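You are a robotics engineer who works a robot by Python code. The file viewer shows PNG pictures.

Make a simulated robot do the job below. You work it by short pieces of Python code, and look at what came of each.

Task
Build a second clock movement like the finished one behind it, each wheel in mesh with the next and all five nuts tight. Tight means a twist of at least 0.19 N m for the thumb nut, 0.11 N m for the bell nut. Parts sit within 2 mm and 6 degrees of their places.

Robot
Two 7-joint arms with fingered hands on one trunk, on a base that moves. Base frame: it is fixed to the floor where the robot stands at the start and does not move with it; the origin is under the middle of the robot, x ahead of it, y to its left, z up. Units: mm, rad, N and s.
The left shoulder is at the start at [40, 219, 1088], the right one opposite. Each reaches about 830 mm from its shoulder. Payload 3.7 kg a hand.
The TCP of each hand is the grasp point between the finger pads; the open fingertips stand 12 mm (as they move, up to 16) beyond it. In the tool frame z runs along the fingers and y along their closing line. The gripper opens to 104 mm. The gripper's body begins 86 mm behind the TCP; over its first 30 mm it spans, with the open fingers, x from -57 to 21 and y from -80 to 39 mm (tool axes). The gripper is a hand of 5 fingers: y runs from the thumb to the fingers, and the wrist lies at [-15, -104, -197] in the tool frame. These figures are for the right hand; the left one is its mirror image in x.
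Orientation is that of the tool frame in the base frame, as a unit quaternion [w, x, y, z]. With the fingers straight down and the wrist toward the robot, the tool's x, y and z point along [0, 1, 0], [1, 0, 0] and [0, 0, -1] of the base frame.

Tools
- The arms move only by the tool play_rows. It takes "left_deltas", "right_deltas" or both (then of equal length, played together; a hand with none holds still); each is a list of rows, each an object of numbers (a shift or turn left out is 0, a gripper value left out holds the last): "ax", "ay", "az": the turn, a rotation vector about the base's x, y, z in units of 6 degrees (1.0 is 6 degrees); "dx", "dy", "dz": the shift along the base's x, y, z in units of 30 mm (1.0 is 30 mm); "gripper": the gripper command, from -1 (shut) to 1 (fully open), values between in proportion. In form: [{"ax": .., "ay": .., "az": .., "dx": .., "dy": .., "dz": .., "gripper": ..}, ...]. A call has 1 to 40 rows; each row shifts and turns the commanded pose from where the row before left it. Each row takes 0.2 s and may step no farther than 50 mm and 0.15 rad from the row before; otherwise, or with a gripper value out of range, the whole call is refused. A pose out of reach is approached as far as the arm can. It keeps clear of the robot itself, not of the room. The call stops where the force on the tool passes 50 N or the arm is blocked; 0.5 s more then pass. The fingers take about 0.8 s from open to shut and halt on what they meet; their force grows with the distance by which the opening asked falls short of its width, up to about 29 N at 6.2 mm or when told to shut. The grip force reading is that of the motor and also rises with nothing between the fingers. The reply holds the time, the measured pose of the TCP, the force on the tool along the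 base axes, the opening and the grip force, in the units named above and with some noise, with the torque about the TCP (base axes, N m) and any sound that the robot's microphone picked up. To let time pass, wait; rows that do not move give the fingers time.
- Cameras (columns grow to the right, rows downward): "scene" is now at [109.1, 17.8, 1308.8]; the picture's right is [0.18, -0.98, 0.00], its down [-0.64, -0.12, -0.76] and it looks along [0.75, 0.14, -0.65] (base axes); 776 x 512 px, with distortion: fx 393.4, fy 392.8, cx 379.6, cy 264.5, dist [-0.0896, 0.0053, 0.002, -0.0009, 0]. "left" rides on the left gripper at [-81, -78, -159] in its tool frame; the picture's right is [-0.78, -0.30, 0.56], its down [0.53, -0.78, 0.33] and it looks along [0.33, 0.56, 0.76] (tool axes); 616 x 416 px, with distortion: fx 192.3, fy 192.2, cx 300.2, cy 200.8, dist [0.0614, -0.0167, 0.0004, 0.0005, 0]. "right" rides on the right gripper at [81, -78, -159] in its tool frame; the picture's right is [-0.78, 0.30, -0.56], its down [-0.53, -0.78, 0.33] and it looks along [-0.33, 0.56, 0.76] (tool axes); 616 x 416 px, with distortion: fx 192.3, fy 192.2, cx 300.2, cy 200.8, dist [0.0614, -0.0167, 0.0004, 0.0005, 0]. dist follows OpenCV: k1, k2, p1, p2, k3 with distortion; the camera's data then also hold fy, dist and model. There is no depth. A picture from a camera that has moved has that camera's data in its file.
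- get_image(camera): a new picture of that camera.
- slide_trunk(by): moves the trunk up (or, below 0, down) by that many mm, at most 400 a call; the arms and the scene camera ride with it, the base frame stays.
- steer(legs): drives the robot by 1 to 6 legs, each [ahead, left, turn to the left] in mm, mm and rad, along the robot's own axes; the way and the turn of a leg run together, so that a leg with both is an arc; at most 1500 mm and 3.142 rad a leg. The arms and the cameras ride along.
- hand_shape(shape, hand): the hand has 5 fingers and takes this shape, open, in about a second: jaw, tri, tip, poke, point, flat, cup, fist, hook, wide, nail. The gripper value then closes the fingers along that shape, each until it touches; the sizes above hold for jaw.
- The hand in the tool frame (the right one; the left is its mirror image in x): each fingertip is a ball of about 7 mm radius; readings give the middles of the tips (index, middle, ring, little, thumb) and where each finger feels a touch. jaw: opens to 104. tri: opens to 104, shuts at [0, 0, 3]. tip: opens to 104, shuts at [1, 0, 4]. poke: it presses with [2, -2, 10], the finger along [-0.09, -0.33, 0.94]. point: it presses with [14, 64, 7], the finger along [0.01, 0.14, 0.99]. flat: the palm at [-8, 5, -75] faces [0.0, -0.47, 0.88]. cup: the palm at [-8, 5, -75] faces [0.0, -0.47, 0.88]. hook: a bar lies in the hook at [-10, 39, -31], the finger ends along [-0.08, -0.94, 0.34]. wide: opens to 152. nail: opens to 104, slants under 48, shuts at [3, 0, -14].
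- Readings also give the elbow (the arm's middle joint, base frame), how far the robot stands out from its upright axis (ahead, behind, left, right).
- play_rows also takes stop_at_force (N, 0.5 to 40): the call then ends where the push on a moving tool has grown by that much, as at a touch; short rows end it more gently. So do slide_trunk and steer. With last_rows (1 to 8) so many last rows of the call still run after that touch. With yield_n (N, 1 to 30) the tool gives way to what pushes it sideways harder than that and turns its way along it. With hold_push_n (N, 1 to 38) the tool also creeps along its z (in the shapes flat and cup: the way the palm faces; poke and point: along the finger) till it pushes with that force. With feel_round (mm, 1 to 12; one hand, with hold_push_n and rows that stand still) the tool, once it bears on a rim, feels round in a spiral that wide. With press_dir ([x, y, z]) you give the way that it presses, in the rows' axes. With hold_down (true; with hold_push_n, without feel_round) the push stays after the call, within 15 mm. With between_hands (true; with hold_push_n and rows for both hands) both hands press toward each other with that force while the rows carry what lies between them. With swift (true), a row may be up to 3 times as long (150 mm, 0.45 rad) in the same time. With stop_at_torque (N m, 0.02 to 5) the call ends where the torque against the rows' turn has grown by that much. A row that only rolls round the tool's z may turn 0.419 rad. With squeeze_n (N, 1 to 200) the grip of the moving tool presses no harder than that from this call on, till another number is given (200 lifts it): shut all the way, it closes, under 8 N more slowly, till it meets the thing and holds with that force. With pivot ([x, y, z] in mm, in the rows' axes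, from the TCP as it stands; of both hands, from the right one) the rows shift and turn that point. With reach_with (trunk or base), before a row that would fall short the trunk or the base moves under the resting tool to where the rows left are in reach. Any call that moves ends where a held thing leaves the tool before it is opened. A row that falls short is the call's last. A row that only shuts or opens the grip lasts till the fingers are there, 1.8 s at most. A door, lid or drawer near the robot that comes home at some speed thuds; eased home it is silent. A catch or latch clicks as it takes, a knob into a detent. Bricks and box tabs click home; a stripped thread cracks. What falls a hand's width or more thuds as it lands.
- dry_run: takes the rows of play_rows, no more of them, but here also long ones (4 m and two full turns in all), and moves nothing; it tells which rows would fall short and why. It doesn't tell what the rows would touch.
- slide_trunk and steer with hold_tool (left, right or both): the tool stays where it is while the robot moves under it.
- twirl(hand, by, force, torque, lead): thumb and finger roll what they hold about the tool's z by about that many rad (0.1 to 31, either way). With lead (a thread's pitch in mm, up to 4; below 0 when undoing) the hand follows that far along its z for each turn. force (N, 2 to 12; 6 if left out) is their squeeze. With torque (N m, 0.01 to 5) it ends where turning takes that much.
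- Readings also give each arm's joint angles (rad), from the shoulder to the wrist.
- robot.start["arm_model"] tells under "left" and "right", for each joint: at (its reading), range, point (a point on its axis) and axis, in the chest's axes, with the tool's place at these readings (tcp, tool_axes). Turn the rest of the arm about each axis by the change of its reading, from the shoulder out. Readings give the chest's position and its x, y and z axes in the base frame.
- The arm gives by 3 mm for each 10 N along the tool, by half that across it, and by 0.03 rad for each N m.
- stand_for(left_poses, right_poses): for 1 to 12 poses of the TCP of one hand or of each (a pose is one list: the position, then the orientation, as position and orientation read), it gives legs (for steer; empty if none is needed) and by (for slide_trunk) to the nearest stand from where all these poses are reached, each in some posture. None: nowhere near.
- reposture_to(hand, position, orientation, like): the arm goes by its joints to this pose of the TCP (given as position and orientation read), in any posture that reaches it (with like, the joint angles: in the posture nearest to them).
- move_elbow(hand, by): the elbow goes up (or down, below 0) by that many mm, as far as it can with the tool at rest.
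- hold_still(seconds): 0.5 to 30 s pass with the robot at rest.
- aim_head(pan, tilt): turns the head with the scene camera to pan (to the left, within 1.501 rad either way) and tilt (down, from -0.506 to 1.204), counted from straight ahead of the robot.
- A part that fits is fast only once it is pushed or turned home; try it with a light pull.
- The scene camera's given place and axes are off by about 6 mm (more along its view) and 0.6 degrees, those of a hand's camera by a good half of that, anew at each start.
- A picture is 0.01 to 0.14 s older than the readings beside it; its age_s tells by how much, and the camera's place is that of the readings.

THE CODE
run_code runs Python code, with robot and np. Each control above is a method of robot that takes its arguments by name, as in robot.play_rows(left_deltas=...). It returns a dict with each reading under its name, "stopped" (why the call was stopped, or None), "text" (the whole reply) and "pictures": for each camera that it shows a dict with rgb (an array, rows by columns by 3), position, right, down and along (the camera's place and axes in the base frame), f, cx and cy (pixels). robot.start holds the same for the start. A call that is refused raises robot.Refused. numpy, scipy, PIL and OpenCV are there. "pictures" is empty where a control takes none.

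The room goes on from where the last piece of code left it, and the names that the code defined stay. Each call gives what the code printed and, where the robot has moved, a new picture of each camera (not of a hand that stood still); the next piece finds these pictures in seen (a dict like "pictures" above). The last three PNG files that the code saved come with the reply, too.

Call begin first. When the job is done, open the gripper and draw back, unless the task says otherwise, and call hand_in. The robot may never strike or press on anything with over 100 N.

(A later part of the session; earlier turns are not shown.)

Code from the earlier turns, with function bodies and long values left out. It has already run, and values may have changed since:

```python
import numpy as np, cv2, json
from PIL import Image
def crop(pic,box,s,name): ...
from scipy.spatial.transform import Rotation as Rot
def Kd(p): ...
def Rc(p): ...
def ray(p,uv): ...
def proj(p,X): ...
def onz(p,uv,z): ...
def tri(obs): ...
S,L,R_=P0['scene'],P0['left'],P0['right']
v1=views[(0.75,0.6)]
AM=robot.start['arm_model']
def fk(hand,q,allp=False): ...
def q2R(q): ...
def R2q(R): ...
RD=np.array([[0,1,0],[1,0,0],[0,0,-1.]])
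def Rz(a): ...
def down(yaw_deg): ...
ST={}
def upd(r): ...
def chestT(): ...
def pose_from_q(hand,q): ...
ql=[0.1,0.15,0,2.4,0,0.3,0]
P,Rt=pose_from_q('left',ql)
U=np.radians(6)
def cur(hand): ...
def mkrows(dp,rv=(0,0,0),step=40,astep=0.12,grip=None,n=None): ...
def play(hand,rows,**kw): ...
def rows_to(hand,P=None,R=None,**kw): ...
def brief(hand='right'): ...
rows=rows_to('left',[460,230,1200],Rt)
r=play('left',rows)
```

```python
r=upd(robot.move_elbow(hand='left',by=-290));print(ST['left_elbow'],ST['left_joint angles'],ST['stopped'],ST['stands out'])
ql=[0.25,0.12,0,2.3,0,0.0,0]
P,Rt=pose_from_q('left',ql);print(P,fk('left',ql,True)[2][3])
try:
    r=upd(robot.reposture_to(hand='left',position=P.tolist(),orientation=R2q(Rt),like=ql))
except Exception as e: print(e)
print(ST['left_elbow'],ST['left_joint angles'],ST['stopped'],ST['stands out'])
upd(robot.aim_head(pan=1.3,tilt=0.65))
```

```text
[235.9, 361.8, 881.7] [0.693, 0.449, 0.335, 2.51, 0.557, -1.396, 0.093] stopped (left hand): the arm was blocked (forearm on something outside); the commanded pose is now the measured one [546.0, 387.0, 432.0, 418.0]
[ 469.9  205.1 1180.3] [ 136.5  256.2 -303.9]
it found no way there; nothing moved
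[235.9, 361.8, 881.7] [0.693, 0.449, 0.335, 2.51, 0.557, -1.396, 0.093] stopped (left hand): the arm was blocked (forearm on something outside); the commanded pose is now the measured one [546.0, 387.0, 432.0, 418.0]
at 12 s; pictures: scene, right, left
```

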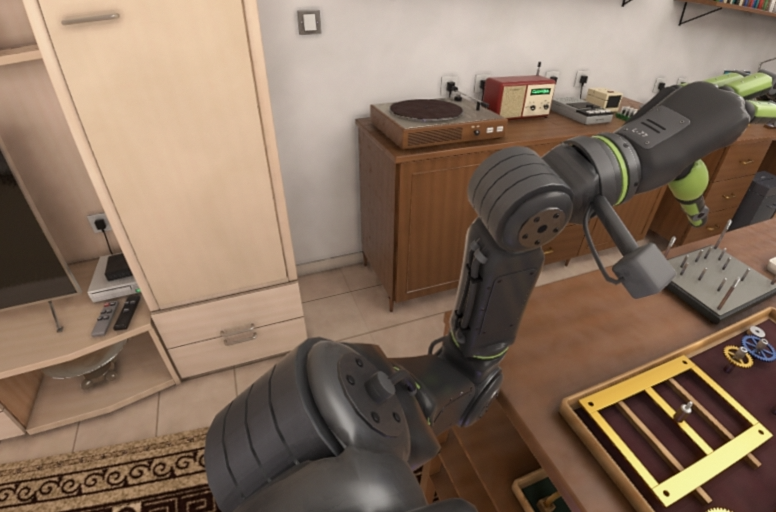

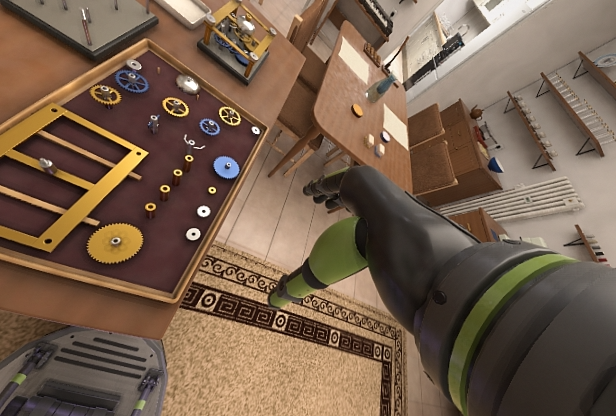

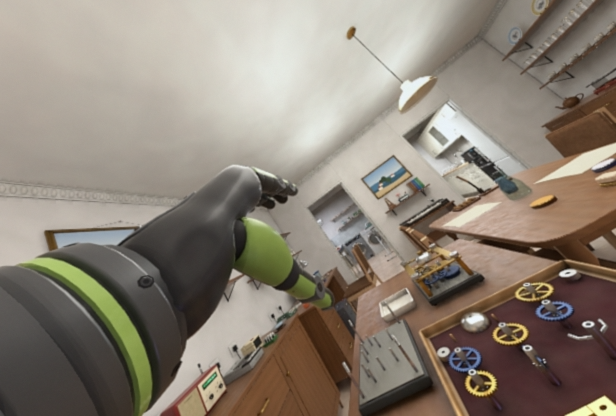

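```python
r=upd(robot.move_elbow(hand='left',by=40));print(ST['left_elbow'],ST['stopped'])
r=upd(robot.slide_trunk(by=100));print(ST['left_elbow'],ST['stopped'])
v4=robot.get_image(camera='scene')['pictures']['scene']
v4o=seen['scene']
print('wardrobe',onz(v4o,(183,381),0),onz(v4o,(306,352),0), 'cab',onz(v4o,(391,311),0))
r=upd(robot.steer(legs=[[-120,0,0]]));print(r['text'])
```

```text
[162.6, 452.5, 916.4] None
[161.9, 458.1, 1016.9] None
wardrobe [-469.  1214.4    0. ] [  37.7 1238.9    0. ] cab [ 461.9 1383.2    0. ]
time: 16.8
left_position: [328.5, 296.5, 1294.7]
left_orientation: [0.376, 0.615, 0.558, 0.411]
left_ft_force: [0.9, -0.6, -0.5]
left_ft_torque: [-0.02, -0.01, 0.07]
left_finger_gap: 103.9
left_finger_force: 0.1
left_shape: jaw
left_fingertips: [[-5.9, 58.1, 3.0], [11.2, 59.2, 4.0], [28.6, 59.8, -0.1], [43.6, 56.9, -19.0], [0.5, -59.1, 2.0]]
left_joint angles: [0.538, 0.84, 0.243, 2.512, 0.536, -1.161, 0.482]
left_elbow: [43.6, 459.7, 1019.5]
right_position: [349.6, -75.7, 1257.0]
right_orientation: [-0.001, 0.708, 0.707, -0.002]
right_ft_force: [0.0, 0.5, -0.7]
right_ft_torque: [0.0, 0.0, -0.02]
right_finger_gap: 103.7
right_finger_force: 0.1
right_shape: jaw
right_fingertips: [[6.0, 57.9, 3.4], [-10.2, 59.5, 4.5], [-28.6, 58.9, -0.4], [-43.2, 57.2, -19.4], [0.5, -59.2, 2.9]]
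right_joint angles: [2.423, 0.483, -1.805, 1.682, 1.742, -1.419, 1.162]
right_elbow: [113.4, -347.5, 1404.8]
trunk travel left (down, up): [-425.0, 46.0]
robot x, y, heading: [-115.3, -1.3, 0.004]
stands out: [546.0, 327.0, 538.0, 417.0]
chest position: [-117.9, 1.6, 1192.1]
chest axes: [[1.0, 0.0, -0.0004], [0.0, 1.0, -0.001], [0.0004, 0.001, 1.0]]
head pan, tilt: [1.299, 0.651]
stops so far: 1
at 17 s; pictures: scene, right, left
```

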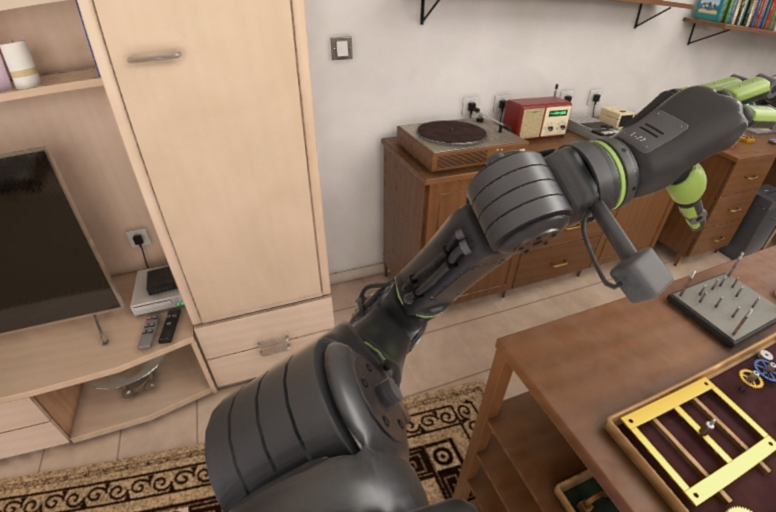

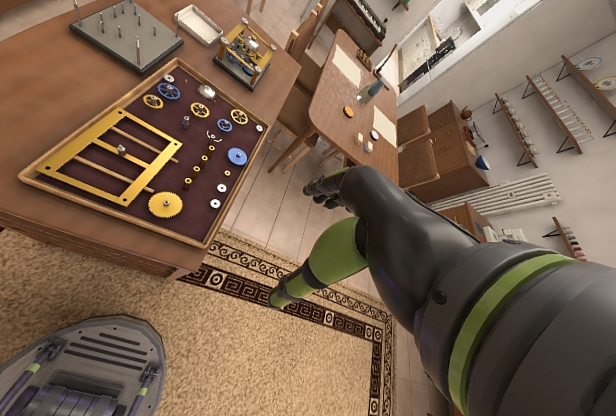

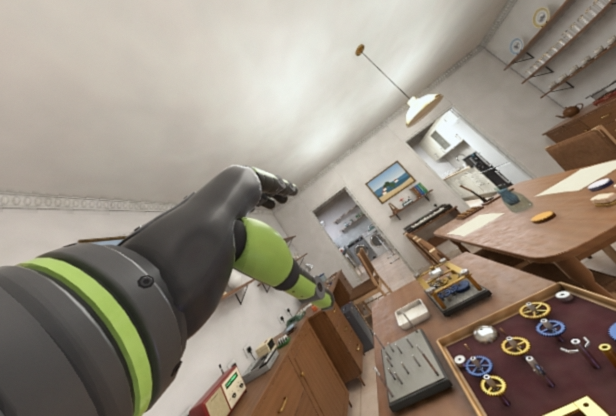

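```python
pr=seen['right']
for uv in [(100,314),(125,313),(150,322),(162,338),(166,365),(160,416),(60,328),(30,347),(0,373)]:
    print(uv,onz(pr,uv,50)-np.array([-118,1.6,0]),onz(pr,uv,250)-np.array([-118,1.6,0]))
ql=[0.25,0.12,0,2.3,0,0.0,0]
P,Rt=pose_from_q('left',ql);print(P)
rows=rows_to('left',P+[20,0,0],Rt)
print(robot.dry_run(left_deltas=rows)['text'])
```

```text
(100, 314) [230.7 127.   50. ] [254.3 109.3 250. ]
(125, 313) [258.8  45.3  50. ] [278.2  39.5 250. ]
(150, 322) [253.2 -71.4  50. ] [273.5 -60.1 250. ]
(162, 338) [ 208.7 -160.6   50. ] [ 235.5 -136.2  250. ]
(166, 365) [ 120.  -242.5   50. ] [ 159.8 -206.1  250. ]
(160, 416) [ -43.4 -328.8   50. ] [  20.3 -279.8  250. ]
(60, 328) [152.3 212.9  50. ] [187.3 182.6 250. ]
(30, 347) [ 74.4 251.6  50. ] [120.8 215.6 250. ]
(0, 373) [-20.8 276.2  50. ] [ 39.5 236.6 250. ]
[ 351.2  206.6 1279.5]
left hand would fall short: row 1 (row 1: joint 4 at its end (1 is at the shoulder); short by 8.0 mm and 0.052 rad; another posture of the arm reaches the last pose; with reach_with the robot looks for a place from which the rows are in reach)
left fingertips at the last pose, as now bent (base frame): [[356.0, 195.0, 1334.0], [356.0, 211.0, 1337.0], [352.0, 228.0, 1338.0], [334.0, 244.0, 1331.0], [393.0, 215.0, 1224.0]]
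at 17 s; pictures: scene
```

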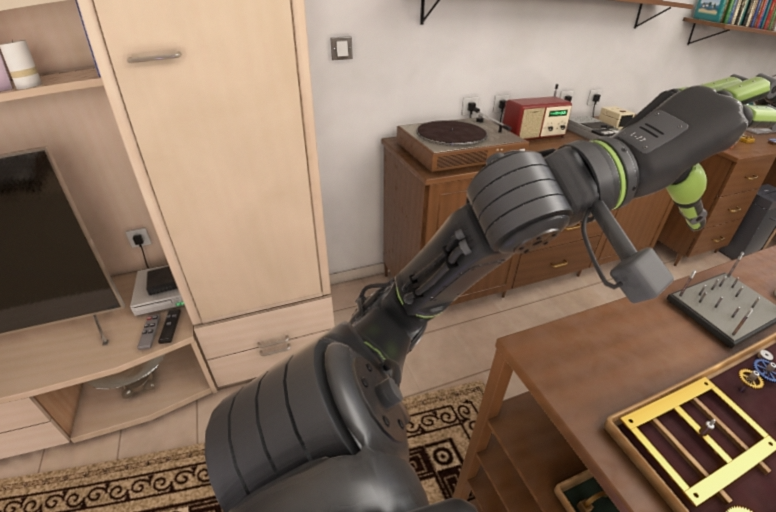

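```python
r=play('left',mkrows([50,0,-30]));print(r['stopped'],ST['left_joint angles'],ST['left_elbow'])
r=play('left',rows_to('left',P+[10,0,-10],Rt));print(r['stopped'],ST['left_joint angles'],ST['left_elbow'])
if ST['left_elbow'][1]>300:
    r=upd(robot.move_elbow(hand='left',by=-max(20,ST['left_elbow'][2]-895)));print(r['stopped'],ST['left_joint angles'],ST['left_elbow'])
print(ST['stands out'])
upd(robot.aim_head(pan=0.3,tilt=0.9))
```

```text
None [0.49, 0.745, 0.127, 2.393, 0.393, -0.997, 0.424] [49.5, 438.3, 992.5]
None [0.23, 0.103, 0.009, 2.258, -0.246, 0.061, 0.237] [16.0, 252.5, 889.0]
[547.0, 326.0, 302.0, 419.0]
at 21 s; pictures: scene, left
```

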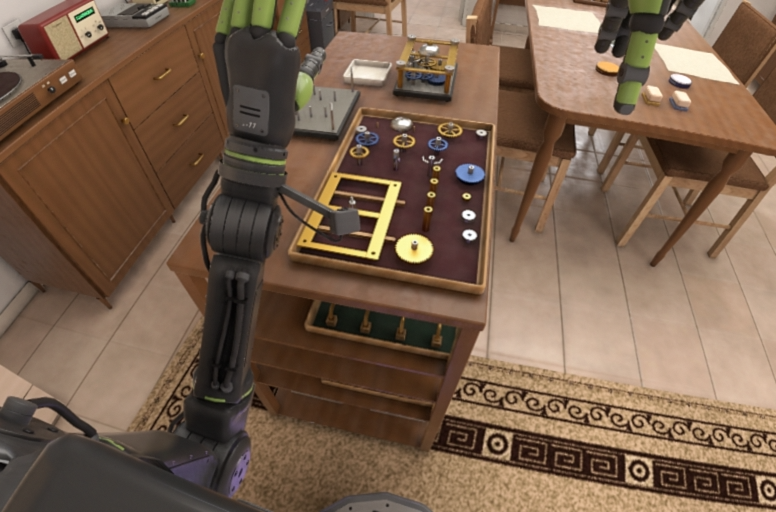

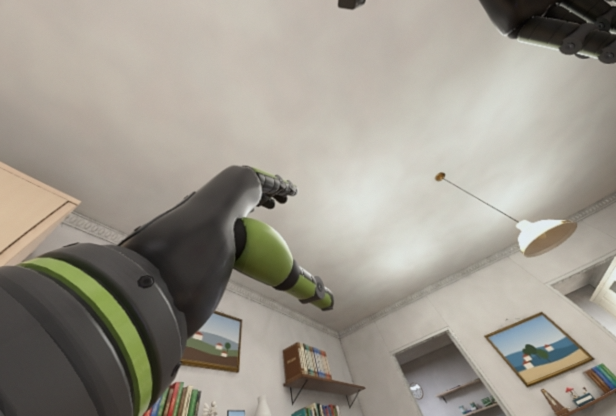

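```python
r=upd(robot.steer(legs=[[0,820,0],[0,0,0.072]]));print(r['stopped'],ST['robot x, y, heading'],ST['chest position'],ST['chest axes'])
upd(robot.aim_head(pan=-0.3,tilt=0.75))
```

```text
None [-118.3, 821.5, 0.067] [-114.4, 819.6, 1193.2] [[0.9978, 0.0669, -0.0016], [-0.0669, 0.9978, 0.0004], [0.0016, -0.0003, 1.0]]
at 28 s; pictures: scene, right, left
```

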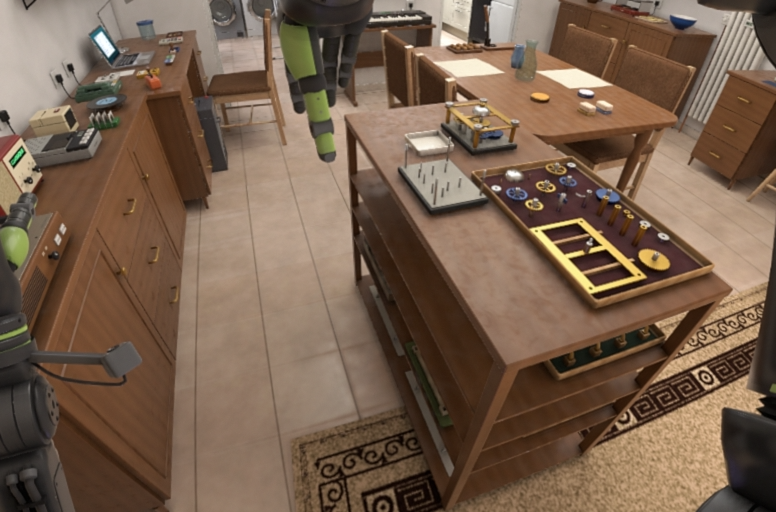

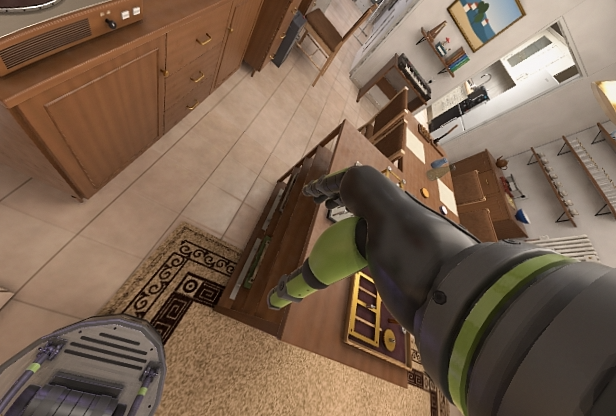

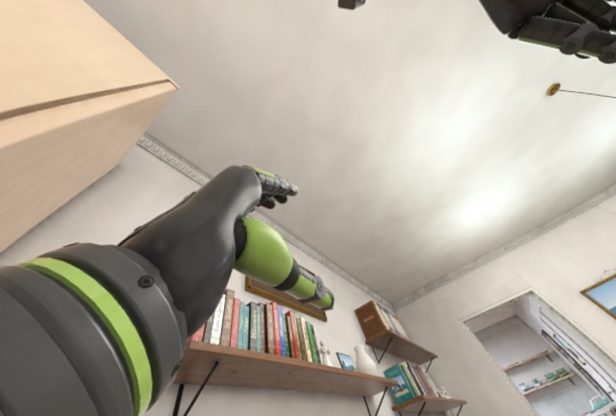

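```python
s=seen['scene']
print('near corner',onz(s,(509,368),846),'far',onz(s,(345,116),846),'foot near',onz(s,(447,510),0),'foot far',onz(s,(357,285),0))
print('cab feet',onz(s,(174,362),0),onz(s,(182,258),0))
crop(s,(330,80,730,512),3,'a.png')
```

```text
near corner [281.6 514.7 846. ] far [1364.6  604.9  846. ] foot near [281.9 510.4   0. ] foot far [1335.6  598.9    0. ]
cab feet [1067.1 1441.1    0. ] [1754.8 1491.5    0. ]
at 28 s; pictures: a.png
```

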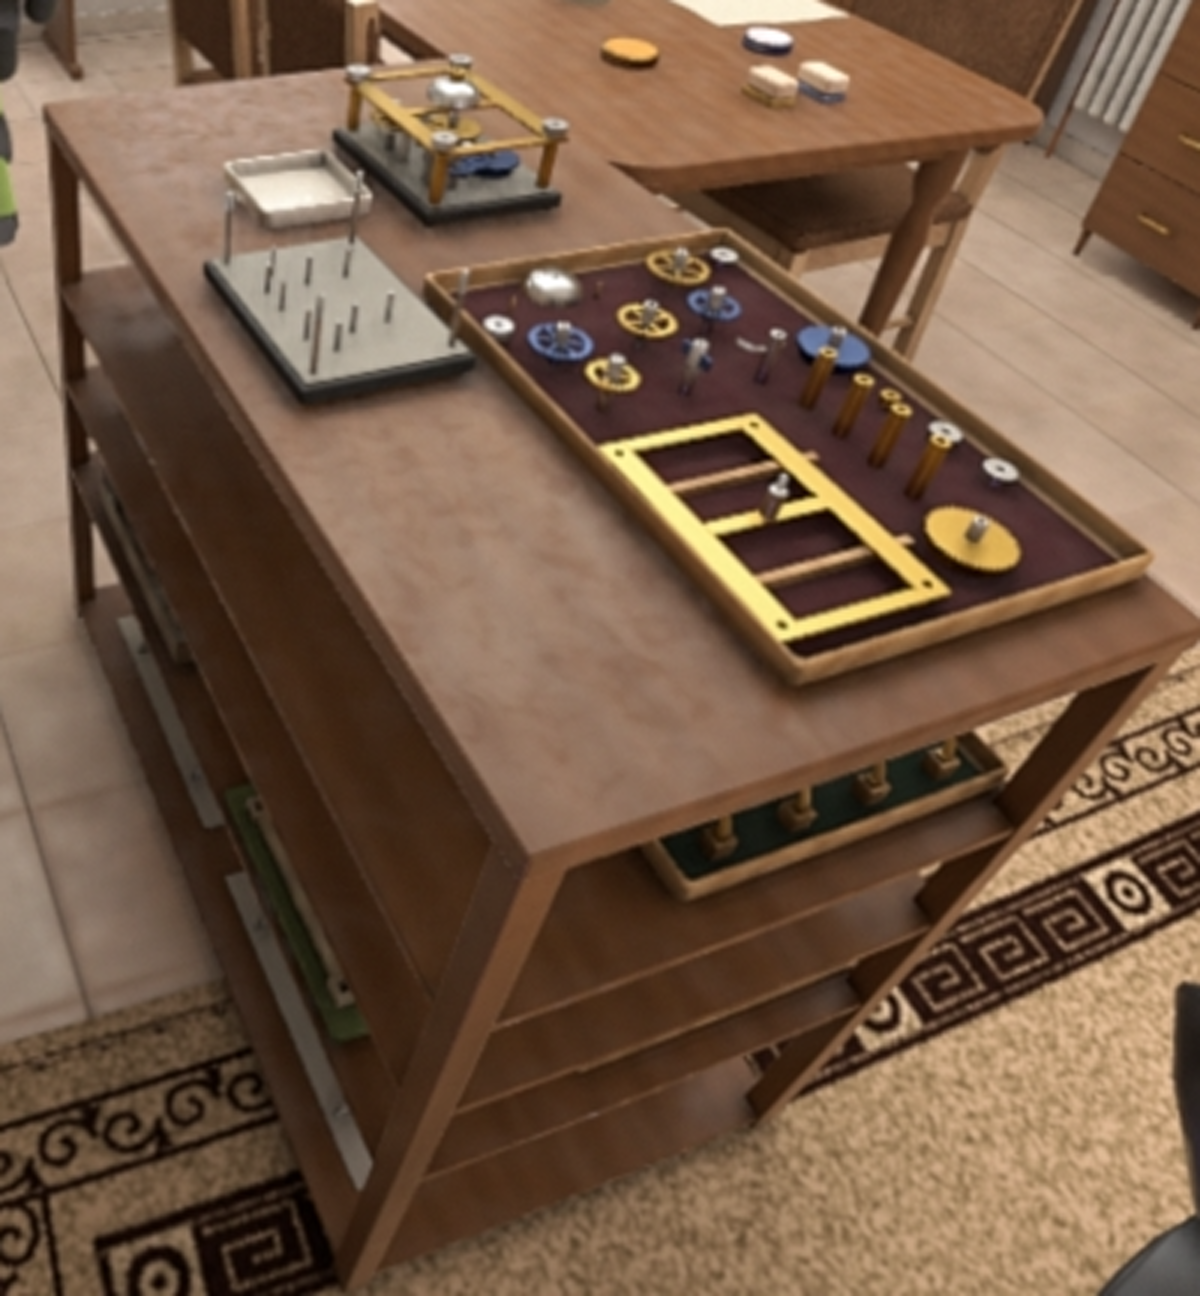

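```python
TH=0.080
def edge_y(x): return 516+0.082*(x-281.6)
def base_pose():
    c,Rc_=chestT();return c[0],c[1],np.arctan2(Rc_[1,0],Rc_[0,0])
def drive_to(x,y,h,**kw):
    x0,y0,h0=base_pose()
    d=Rz(-h0)@np.array([x-x0,y-y0,0]);legs=[]
    if np.hypot(d[0],d[1])>3: legs.append([float(d[0]),float(d[1]),0])
    if abs(h-h0)>0.01: legs.append([0,0,float(h-h0)])
    if legs:
        r=upd(robot.steer(legs=legs,**kw));print('drive',r['stopped'],np.array(base_pose()[:2]),round(base_pose()[2],3))
def look_at(X):
    c,Rc_=chestT();v=Rc_.T@(np.array(X,float)-(c+Rc_@np.array([40,0,240])))
    pan=float(np.clip(np.arctan2(v[1],v[0]),-1.5,1.5));tilt=float(np.clip(np.arctan2(-v[2],np.hypot(v[0],v[1])),-0.5,1.2))
    upd(robot.aim_head(pan=pan,tilt=tilt))
def snap(cam='right'): return robot.get_image(camera=cam)['pictures'][cam]
drive_to(250,edge_y(250)+335,TH)
drive_to(760,edge_y(760)+330,TH)
look_at([1000,330,870])
```

```text
drive None [256.1 859. ] 0.083
drive None [747.5 884.5] 0.078
at 37 s; pictures: scene, right, left
```

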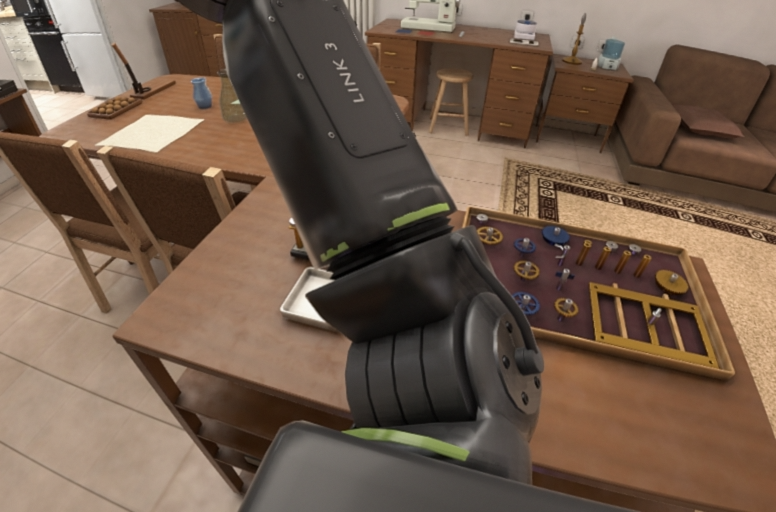

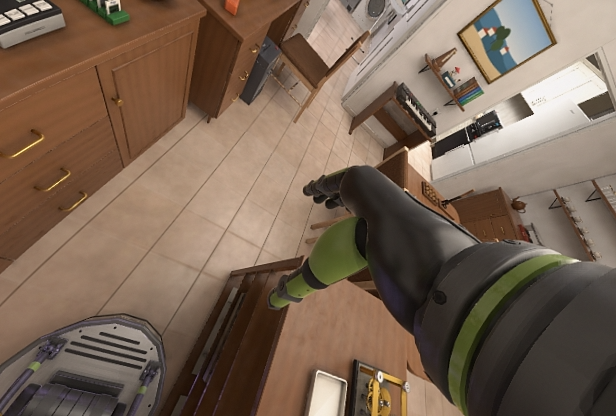

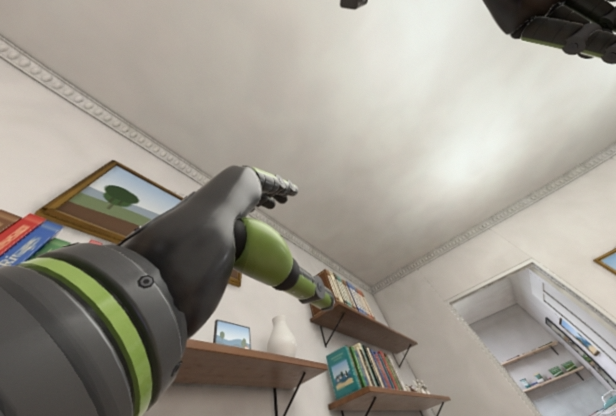

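```python
r=upd(robot.steer(legs=[[60,10,0],[0,0,-0.87]]));print(r['stopped'],base_pose(),ST['stands out'])
look_at([1000,330,870])
print(brief(),ST['right_joint angles'])
```

```text
None (np.float64(809.1), np.float64(885.3), np.float64(-0.7832059598516947)) [548.0, 320.0, 309.0, 418.0]
t=41.5 right p=[1074.   502.9 1254.8] yaw=-44.8 z=(-0.003,0.001,-1.000) F=[-0.4, 0.0, 0.8] T=[0.01, 0.0, 0.01] gap=103.7 gf=0.1 stop=None [2.447, 0.527, -1.794, 1.73, 1.747, -1.428, 1.175]
at 42 s; pictures: scene, right, left
```

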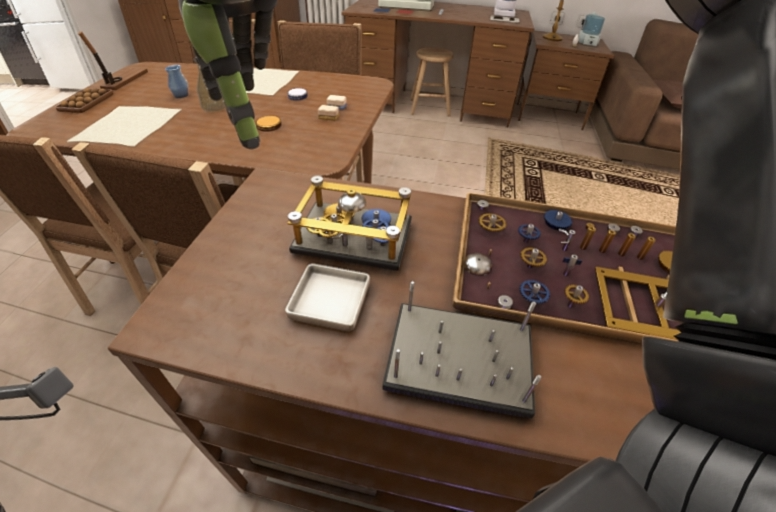

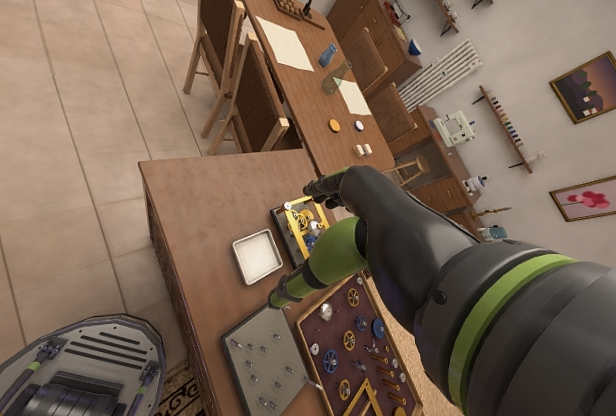

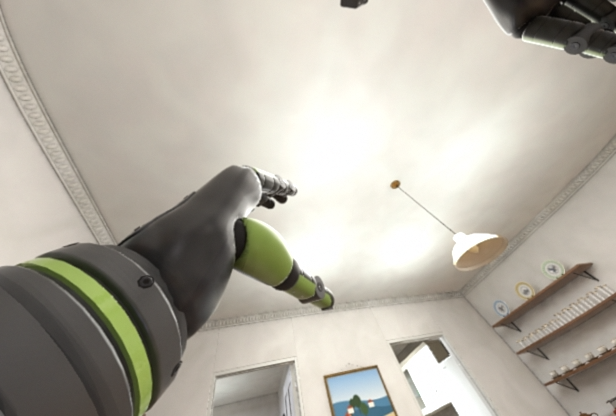

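```python
s=seen['scene'];pr=seen['right']
crop(s,(270,160,560,430),4,'a.png')
for n,a,b in [('nut near-left',(295,216),(371.5,117.2)),]:
    pass
print('nut A',tri([(s,(294.5,215.5)),(S,(351.5,112.7)),(R_,(236,1))]))
print('nut B',tri([(s,(393.5,229.5)),(S,(339.7,137.5)),(R_,(211,18))]))
print('nut C',tri([(s,(404.5,190.5)),(S,(392.5,139.5)),(R_,(254.5,55))]))
print('nut D',tri([(s,(317,178)),(S,(397,114)),(R_,(273.5,30.5))]))
print('bell nut',tri([(s,(352,192)),(S,(370.5,115)),(R_,(249,15))]))
p0,R0=cur('right')
CAMP=R0.T@(pr['position']-p0);CAMR=Rc(pr)@R0
print(CAMP,CAMR.round(3).tolist())
```

```text
nut A (array([1170.2,  288.3,  935.4]), [5.8, 3.9, 4.1])
nut B (array([985. , 271.4, 941.9]), [1.8, 5.8, 4.2])
nut C (array([998.4, 146.6, 941.4]), [1.3, 5.7, 4.7])
nut D (array([1182.5,  162.1,  940.9]), [2.5, 7.4, 5.0])
bell nut (array([1083.6,  217.5,  966.8]), [0.8, 5.4, 5.5])
[  82.5  -77.2 -160.3] [[-0.776, 0.295, -0.557], [-0.534, -0.778, 0.332], [-0.336, 0.555, 0.761]]
at 42 s; pictures: a.png
```

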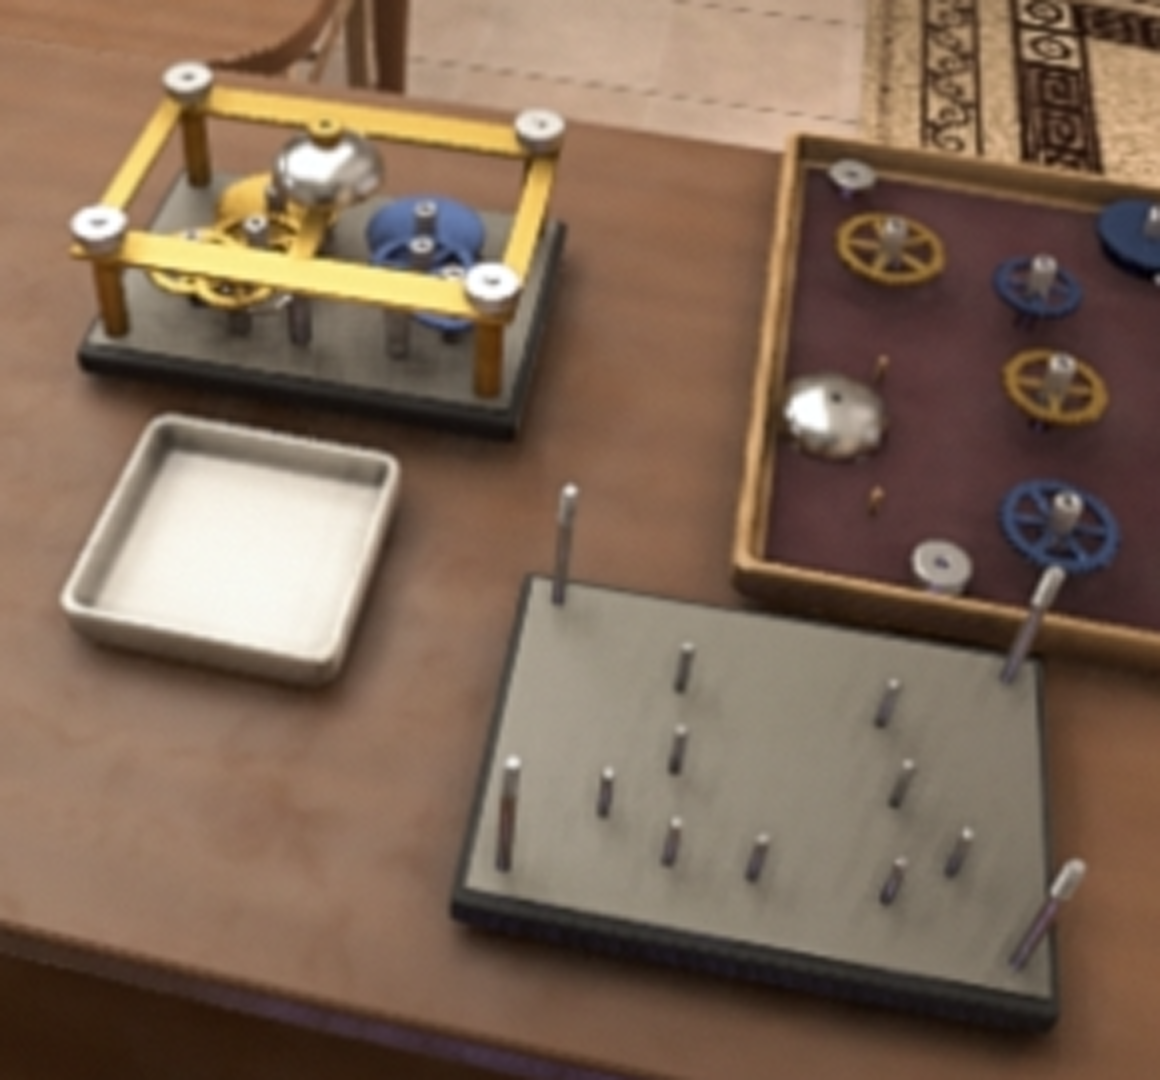

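```python
CAMP0=np.array([81,-78,-159.])
def ik(hand,P,R,q0,c=None,Rch=None,it=200):
    if c is None: c,Rch=chestT()
    Pc=Rch.T@(np.array(P,float)-c);Rt=Rch.T@R
    lo,hi=np.array(AM[hand]['range']).T
    q=np.array(q0,float)
    for _ in range(it):
        p,Rr=fk(hand,q)
        e=np.r_[(Pc-p)/300,Rot.from_matrix(Rt@Rr.T).as_rotvec()]
        if np.linalg.norm(e)<1e-3: break
        J=np.zeros((6,7))
        for i in range(7):
            d=q.copy();d[i]+=1e-4;p2,R2=fk(hand,d)
            J[:,i]=np.r_[(p2-p)/300,Rot.from_matrix(R2@Rr.T).as_rotvec()]/1e-4
        dq=J.T@np.linalg.solve(J@J.T+1e-3*np.eye(6),e)
        dq*=min(1,0.3/max(1e-9,np.abs(dq).max()))
        q=np.clip(q+dq,lo+0.02,hi-0.02)
    return q,float(np.linalg.norm(e))
def upx(uv):
    n=np.array([(uv[0]-300.2)/192.3,(uv[1]-200.8)/192.2,1]);u=CAMR.T@n;return u/np.linalg.norm(u)
def align(a,b):
    a=a/np.linalg.norm(a);b=b/np.linalg.norm(b);v=np.cross(a,b);s=np.linalg.norm(v)
    return np.eye(3) if s<1e-9 else Rot.from_rotvec(v/s*np.arctan2(s,a@b)).as_matrix()
def viewpose(X,d,D,uv,yaw):
    d=np.array(d,float);d/=np.linalg.norm(d)
    R=down(yaw);R=align(R@upx(uv),d)@R
    return np.array(X,float)-d*D-R@CAMP0,R
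HANDPTS=np.array([[0,0,12],[-45,0,5],[-58,40,-10],[24,40,-20],[24,-68,-60],[-58,-68,-86],[-57,39,-86],[21,39,-86],[21,-80,-86],[-57,-80,-116],[81,-78,-135],[105,-78,-159],[-15,-104,-197],[-15,-165,-197],[45,-104,-197],[-75,-104,-197]],float)
def lowest(P,R):
    W=P+HANDPTS@R.T;i=W[:,2].argmin();return W[i]
def goto(P=None,R=None,hand='right',check=True,fine=False,step=40,astep=0.12,grip=None,**kw):
    rows=rows_to(hand,P,R,step=step,astep=astep,grip=grip)
    if check:
        t=robot.dry_run(**{hand+'_deltas':rows[:40]})['text']
        if 'short' in t.split('\n')[0]: 
            print('DRY:',t.split('\n')[0]);return False
    r=play(hand,rows,**kw)
    if r['stopped']: print('STOP',r['stopped']);return False
    if 'out of reach' in r['text']: print([l for l in r['text'].split('\n') if 'out of reach' in l]);return False
    return True
r=upd(robot.hand_shape(shape='tip',hand='right'));print(ST['right_fingertips'],ST['right_finger_gap'])
for g in (-0.4,-0.7,-0.9):
    r=play('right',mkrows([0,0,0],grip=g));print(g,ST['right_fingertips'],ST['right_finger_gap'])
FC=np.array([1084,217,900.])
for yaw in (-90,-60,-30,0):
    P,R=viewpose(FC,[0,0,-1],190,(110,200),yaw)
    print(yaw,P,lowest(P,R),ik('right',P,R,ST['right_joint angles']))
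```

```text
[[0.4, 57.9, 2.1], [-9.1, -3.3, -46.3], [-25.9, -7.1, -52.7], [-37.4, -8.7, -54.8], [0.5, -59.2, 2.9]] 97.7
-0.4 [[-0.5, 22.6, 3.2], [-8.4, -4.5, -46.9], [-25.4, -7.4, -55.9], [-35.7, -8.6, -61.7], [0.2, -24.2, 2.9]] 31.8
-0.7 [[0.8, 12.6, 3.4], [-8.4, -4.5, -46.9], [-24.6, -6.6, -56.3], [-35.7, -8.6, -61.7], [0.2, -14.4, 1.4]] 15.0
-0.9 [[1.3, 10.4, 4.3], [-8.4, -4.5, -46.9], [-24.6, -6.9, -54.3], [-35.7, -8.6, -61.7], [0.4, -9.8, 2.9]] 4.4
-90 [955.6 168.1 952. ] [951.9 170.3 940.8] (array([ 1.8,  0.5, -2.2,  0.9,  1.5, -1.3,  1. ]), 7.00217833028254e-05)
-60 [997.2 110.4 952. ] [992.9 110.5 940.8] (array([ 1.6,  0.4, -2.1,  0.4,  1.6, -1.1,  0.3]), 0.00021600815256087817)
-30 [1062.1   81.3  952. ] [1058.3   79.2  940.8] (array([ 1.6,  0.4, -2. ,  0.4,  1.9, -0.9, -0.4]), 0.14877606296902468)
0 [1132.9   88.6  952. ] [1130.7   84.9  940.8] (array([ 1.5,  0.2, -1.6,  0.1,  2. , -1. , -1.1]), 0.28641562308393487)
at 48 s; pictures: scene, right
```

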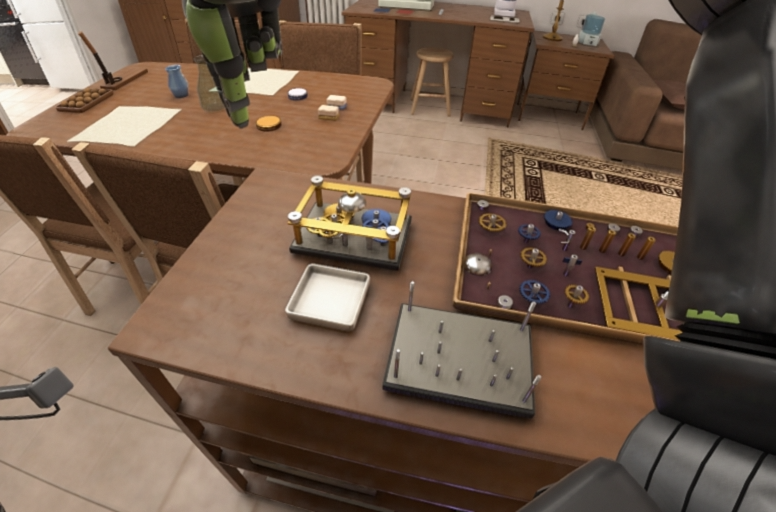

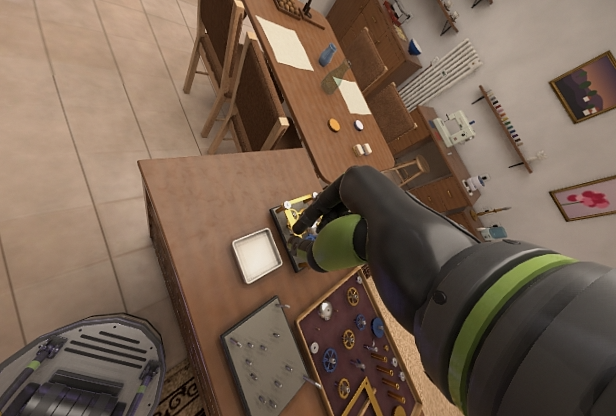

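```python
DB={}
def shot(name,cam='right',n=1):
    ps=[snap(cam) for _ in range(n)]
    p=dict(ps[-1])
    if n>1:
        p['rgb']=np.clip(np.mean([x['rgb'].astype(float) for x in ps],0)+.5,0,255).astype(np.uint8)
        for k in('position','right','down','along'): p[k]=np.mean([x[k] for x in ps],0)
    p['cam']=cam
    if cam!='scene': p['tool']=cur(cam)
    p['base']=base_pose()
    DB[name]=p;return p
def rect(p,X,half,px=900,up=(0,-1,0),name=None,interp=cv2.INTER_CUBIC):
    """virtual pinhole view from the same spot, aimed at X, +-half mm at X"""
    o=np.array(p['position'],float);a=np.array(X,float)-o;D=np.linalg.norm(a);a/=D
    dn=-np.array(up,float);dn=dn-a*(a@dn);dn/=np.linalg.norm(dn);rt=np.cross(dn,a)
    hx,hy=(half,half) if np.isscalar(half) else half
    py=int(px*hy/hx);f=px/2*D/hx
    u,v=np.meshgrid((np.arange(px)-px/2)/f,(np.arange(py)-py/2)/f)
    W=o+D*(a+u[...,None]*rt+v[...,None]*dn)
    m=projf(p,W.reshape(-1,3)).reshape(py,px,2).astype(np.float32)
    im=cv2.remap(p['rgb'],m[...,0],m[...,1],interp)
    if name: Image.fromarray(im).save(name)
    return dict(rgb=im,position=o,right=rt,down=dn,along=a,f=f,fy=f,cx=px/2,cy=py/2,dist=np.zeros(5))
def projf(p,X):
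    Xc=(np.atleast_2d(X)-p['position'])@Rc(p).T
    x=Xc[:,0]/Xc[:,2];y=Xc[:,1]/Xc[:,2];k1,k2,p1,p2,k3=p['dist'];r2=x*x+y*y
    g=1+k1*r2+k2*r2*r2+k3*r2**3
    xd=x*g+2*p1*x*y+p2*(r2+2*x*x);yd=y*g+p1*(r2+2*y*y)+2*p2*x*y
    return np.c_[p['f']*xd+p['cx'],p.get('fy',p['f'])*yd+p['cy']]
P,R=viewpose(FC,[0,0,-1],230,(110,200),-90)
print(goto(P+[0,0,100],R),goto(P,R),brief(),ST['right_elbow'])
p=shot('f1',n=3);rect(p,FC,(130,100),1200,name='a.png')
```

```text
True True t=51.2 right p=[956.5 168.3 993.5] yaw=-91.7 z=(-0.307,0.185,-0.934) F=[0.8, -0.8, -0.7] T=[-0.02, -0.01, 0.02] gap=4.4 gf=0.2 stop=None [752.8, 403.6, 1246.9]
at 51 s; pictures: scene, right, a.png
```

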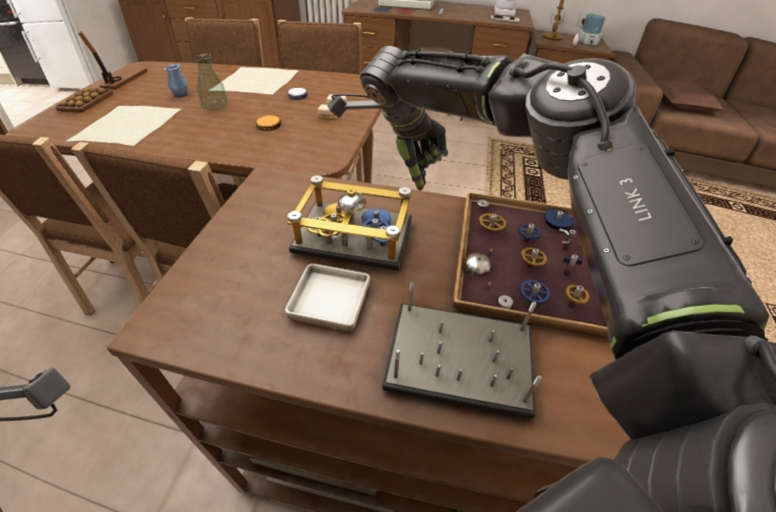

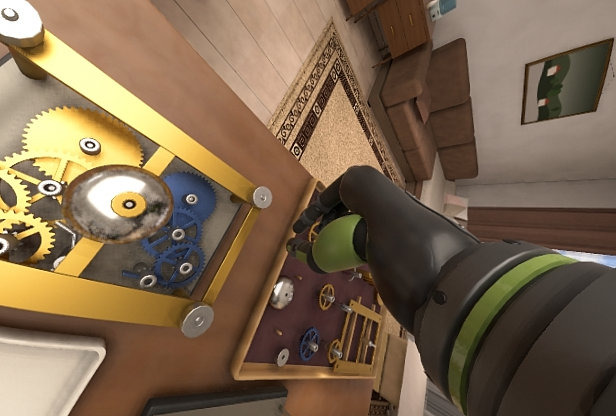

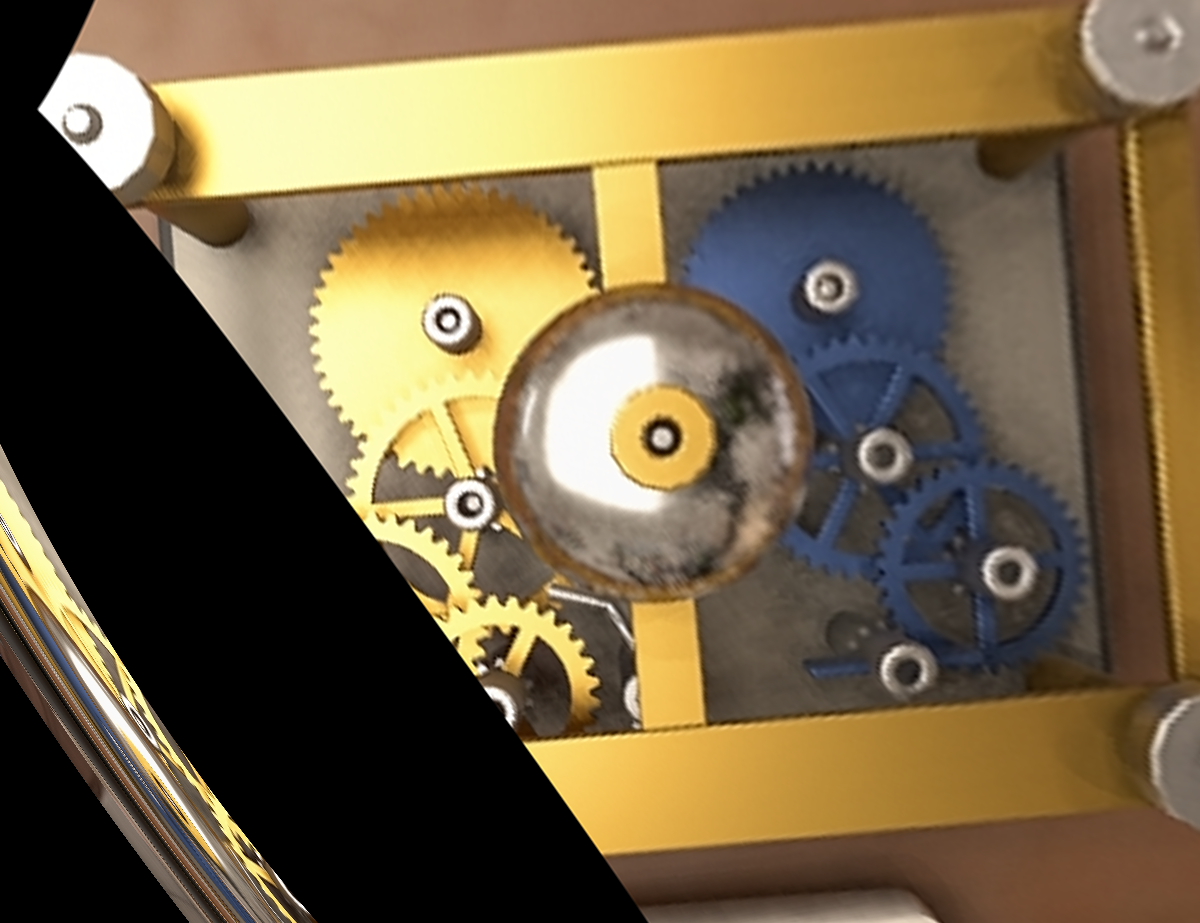

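```python
P,R=viewpose([1125,225,900],[0,0,-1],245,(125,200),-90);print(P,lowest(P,R))
print(goto(P,R),brief())
p=shot('f2',n=3);rect(p,[1100,217,900],(120,100),1200,name='a.png')
P,R=viewpose([1090,235,895],[0.0,-0.6,-0.8],225,(130,170),-90);print(P,lowest(P,R),ik('right',P,R,ST['right_joint angles']))
if lowest(P,R)[2]>985:
    print(goto(P,R),brief())
    p=shot('f3',n=3);rect(p,[1084,217,900],(125,90),1200,name='b.png')
```

```text
[1000.9  180.4 1001.7] [997.6 182.9 990.5]
True t=52.0 right p=[1002.4  179.6 1001.3] yaw=-91.6 z=(-0.280,0.212,-0.936) F=[0.4, -0.3, 0.6] T=[0.01, -0.04, -0.02] gap=4.4 gf=0.0 stop=None
[955.4 274.5 971.7] [951.9 271.3 960.6] (array([ 2. ,  0.5, -2.3,  1.7,  1.1, -1.7,  2.1]), 3.209159915899362e-06)
at 52 s; pictures: scene, right, a.png
```

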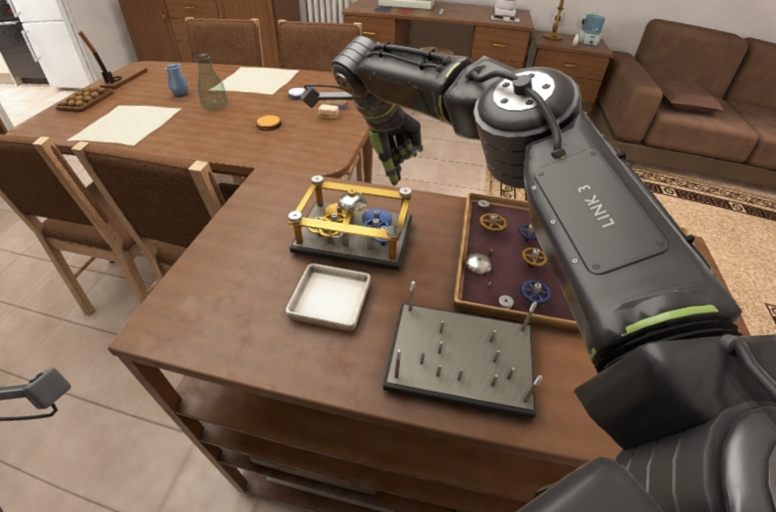

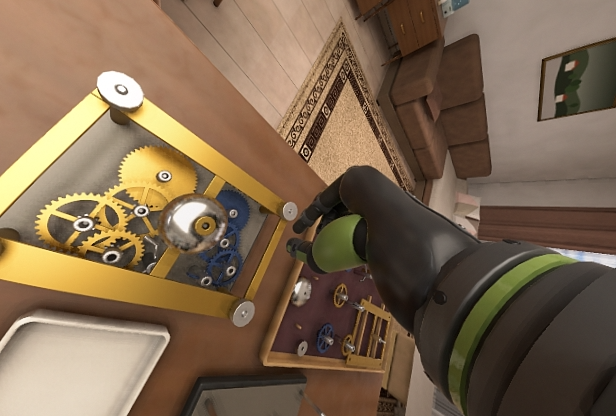

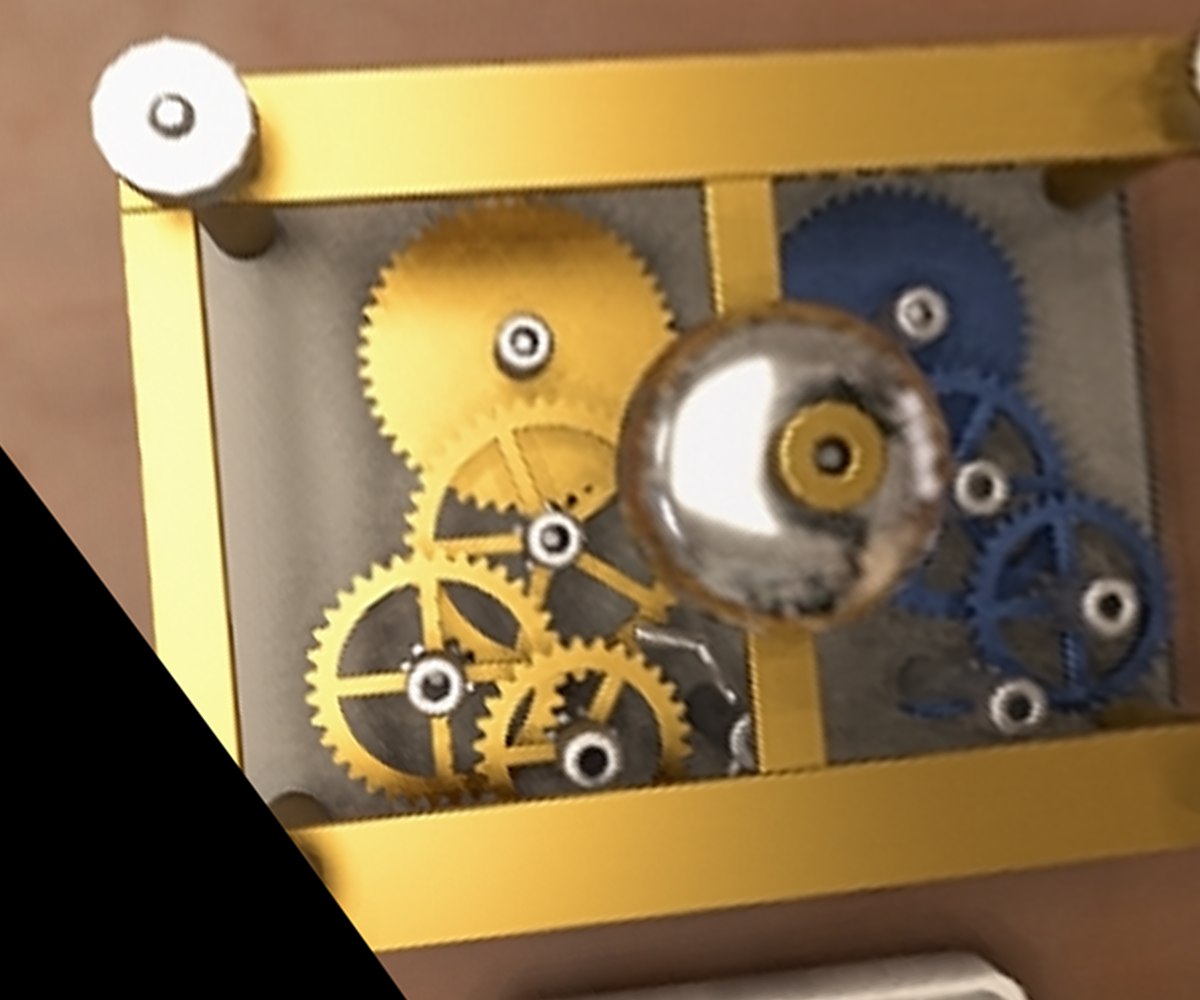

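```python
def view(name,X,d,D,uv,yaw,zmin=980,half=(120,100),out=None,up=(0,-1,0),Xr=None,n=3):
    P,R=viewpose(X,d,D,uv,yaw);lo=lowest(P,R)
    if lo[2]<zmin: print('too low',P,lo);return None
    if not goto(P,R): return None
    upd(robot.hold_still(seconds=0.5))
    p=shot(name,n=n);print(name,p['position'],'elbow',ST['right_elbow'],ST['right_joint angles'])
    if out: rect(p,X if Xr is None else Xr,half,1200,name=out,up=up)
    return p
view('f3',[1110,245,900],[-0.05,0.28,-1],245,(125,200),-100,out='a.png',half=(100,80))
view('f4',[1060,235,900],[0.3,0.15,-1],245,(125,200),-90,out='b.png',half=(110,90))
view('f5',[1090,225,895],[0.0,-0.6,-0.8],255,(130,170),-90,zmin=975,out='c.png',half=(125,90))
```

```text
DRY: right hand would fall short: row 2, 3 (row 2: joint 4 at its end (1 is at the shoulder); short by 6.0 mm and 0.105 rad; no clear posture reaches the last pose from here; it does with the base 100.0 mm ahead and 0.0 to the left; it does with the tool turned by [-0.419, -0.314, -0.035] rad about the base axes; with reach_with the robot looks for a place from which the rows are in reach)
too low [915.6 172.5 954.6] [915.4 176.5 943.3]
f5 [1089.6  380.7 1099.7] elbow [734.0, 405.6, 1273.4] [1.943, 0.597, -2.21, 1.735, 1.04, -1.747, 2.014]
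at 54 s; pictures: scene, right, c.png
```

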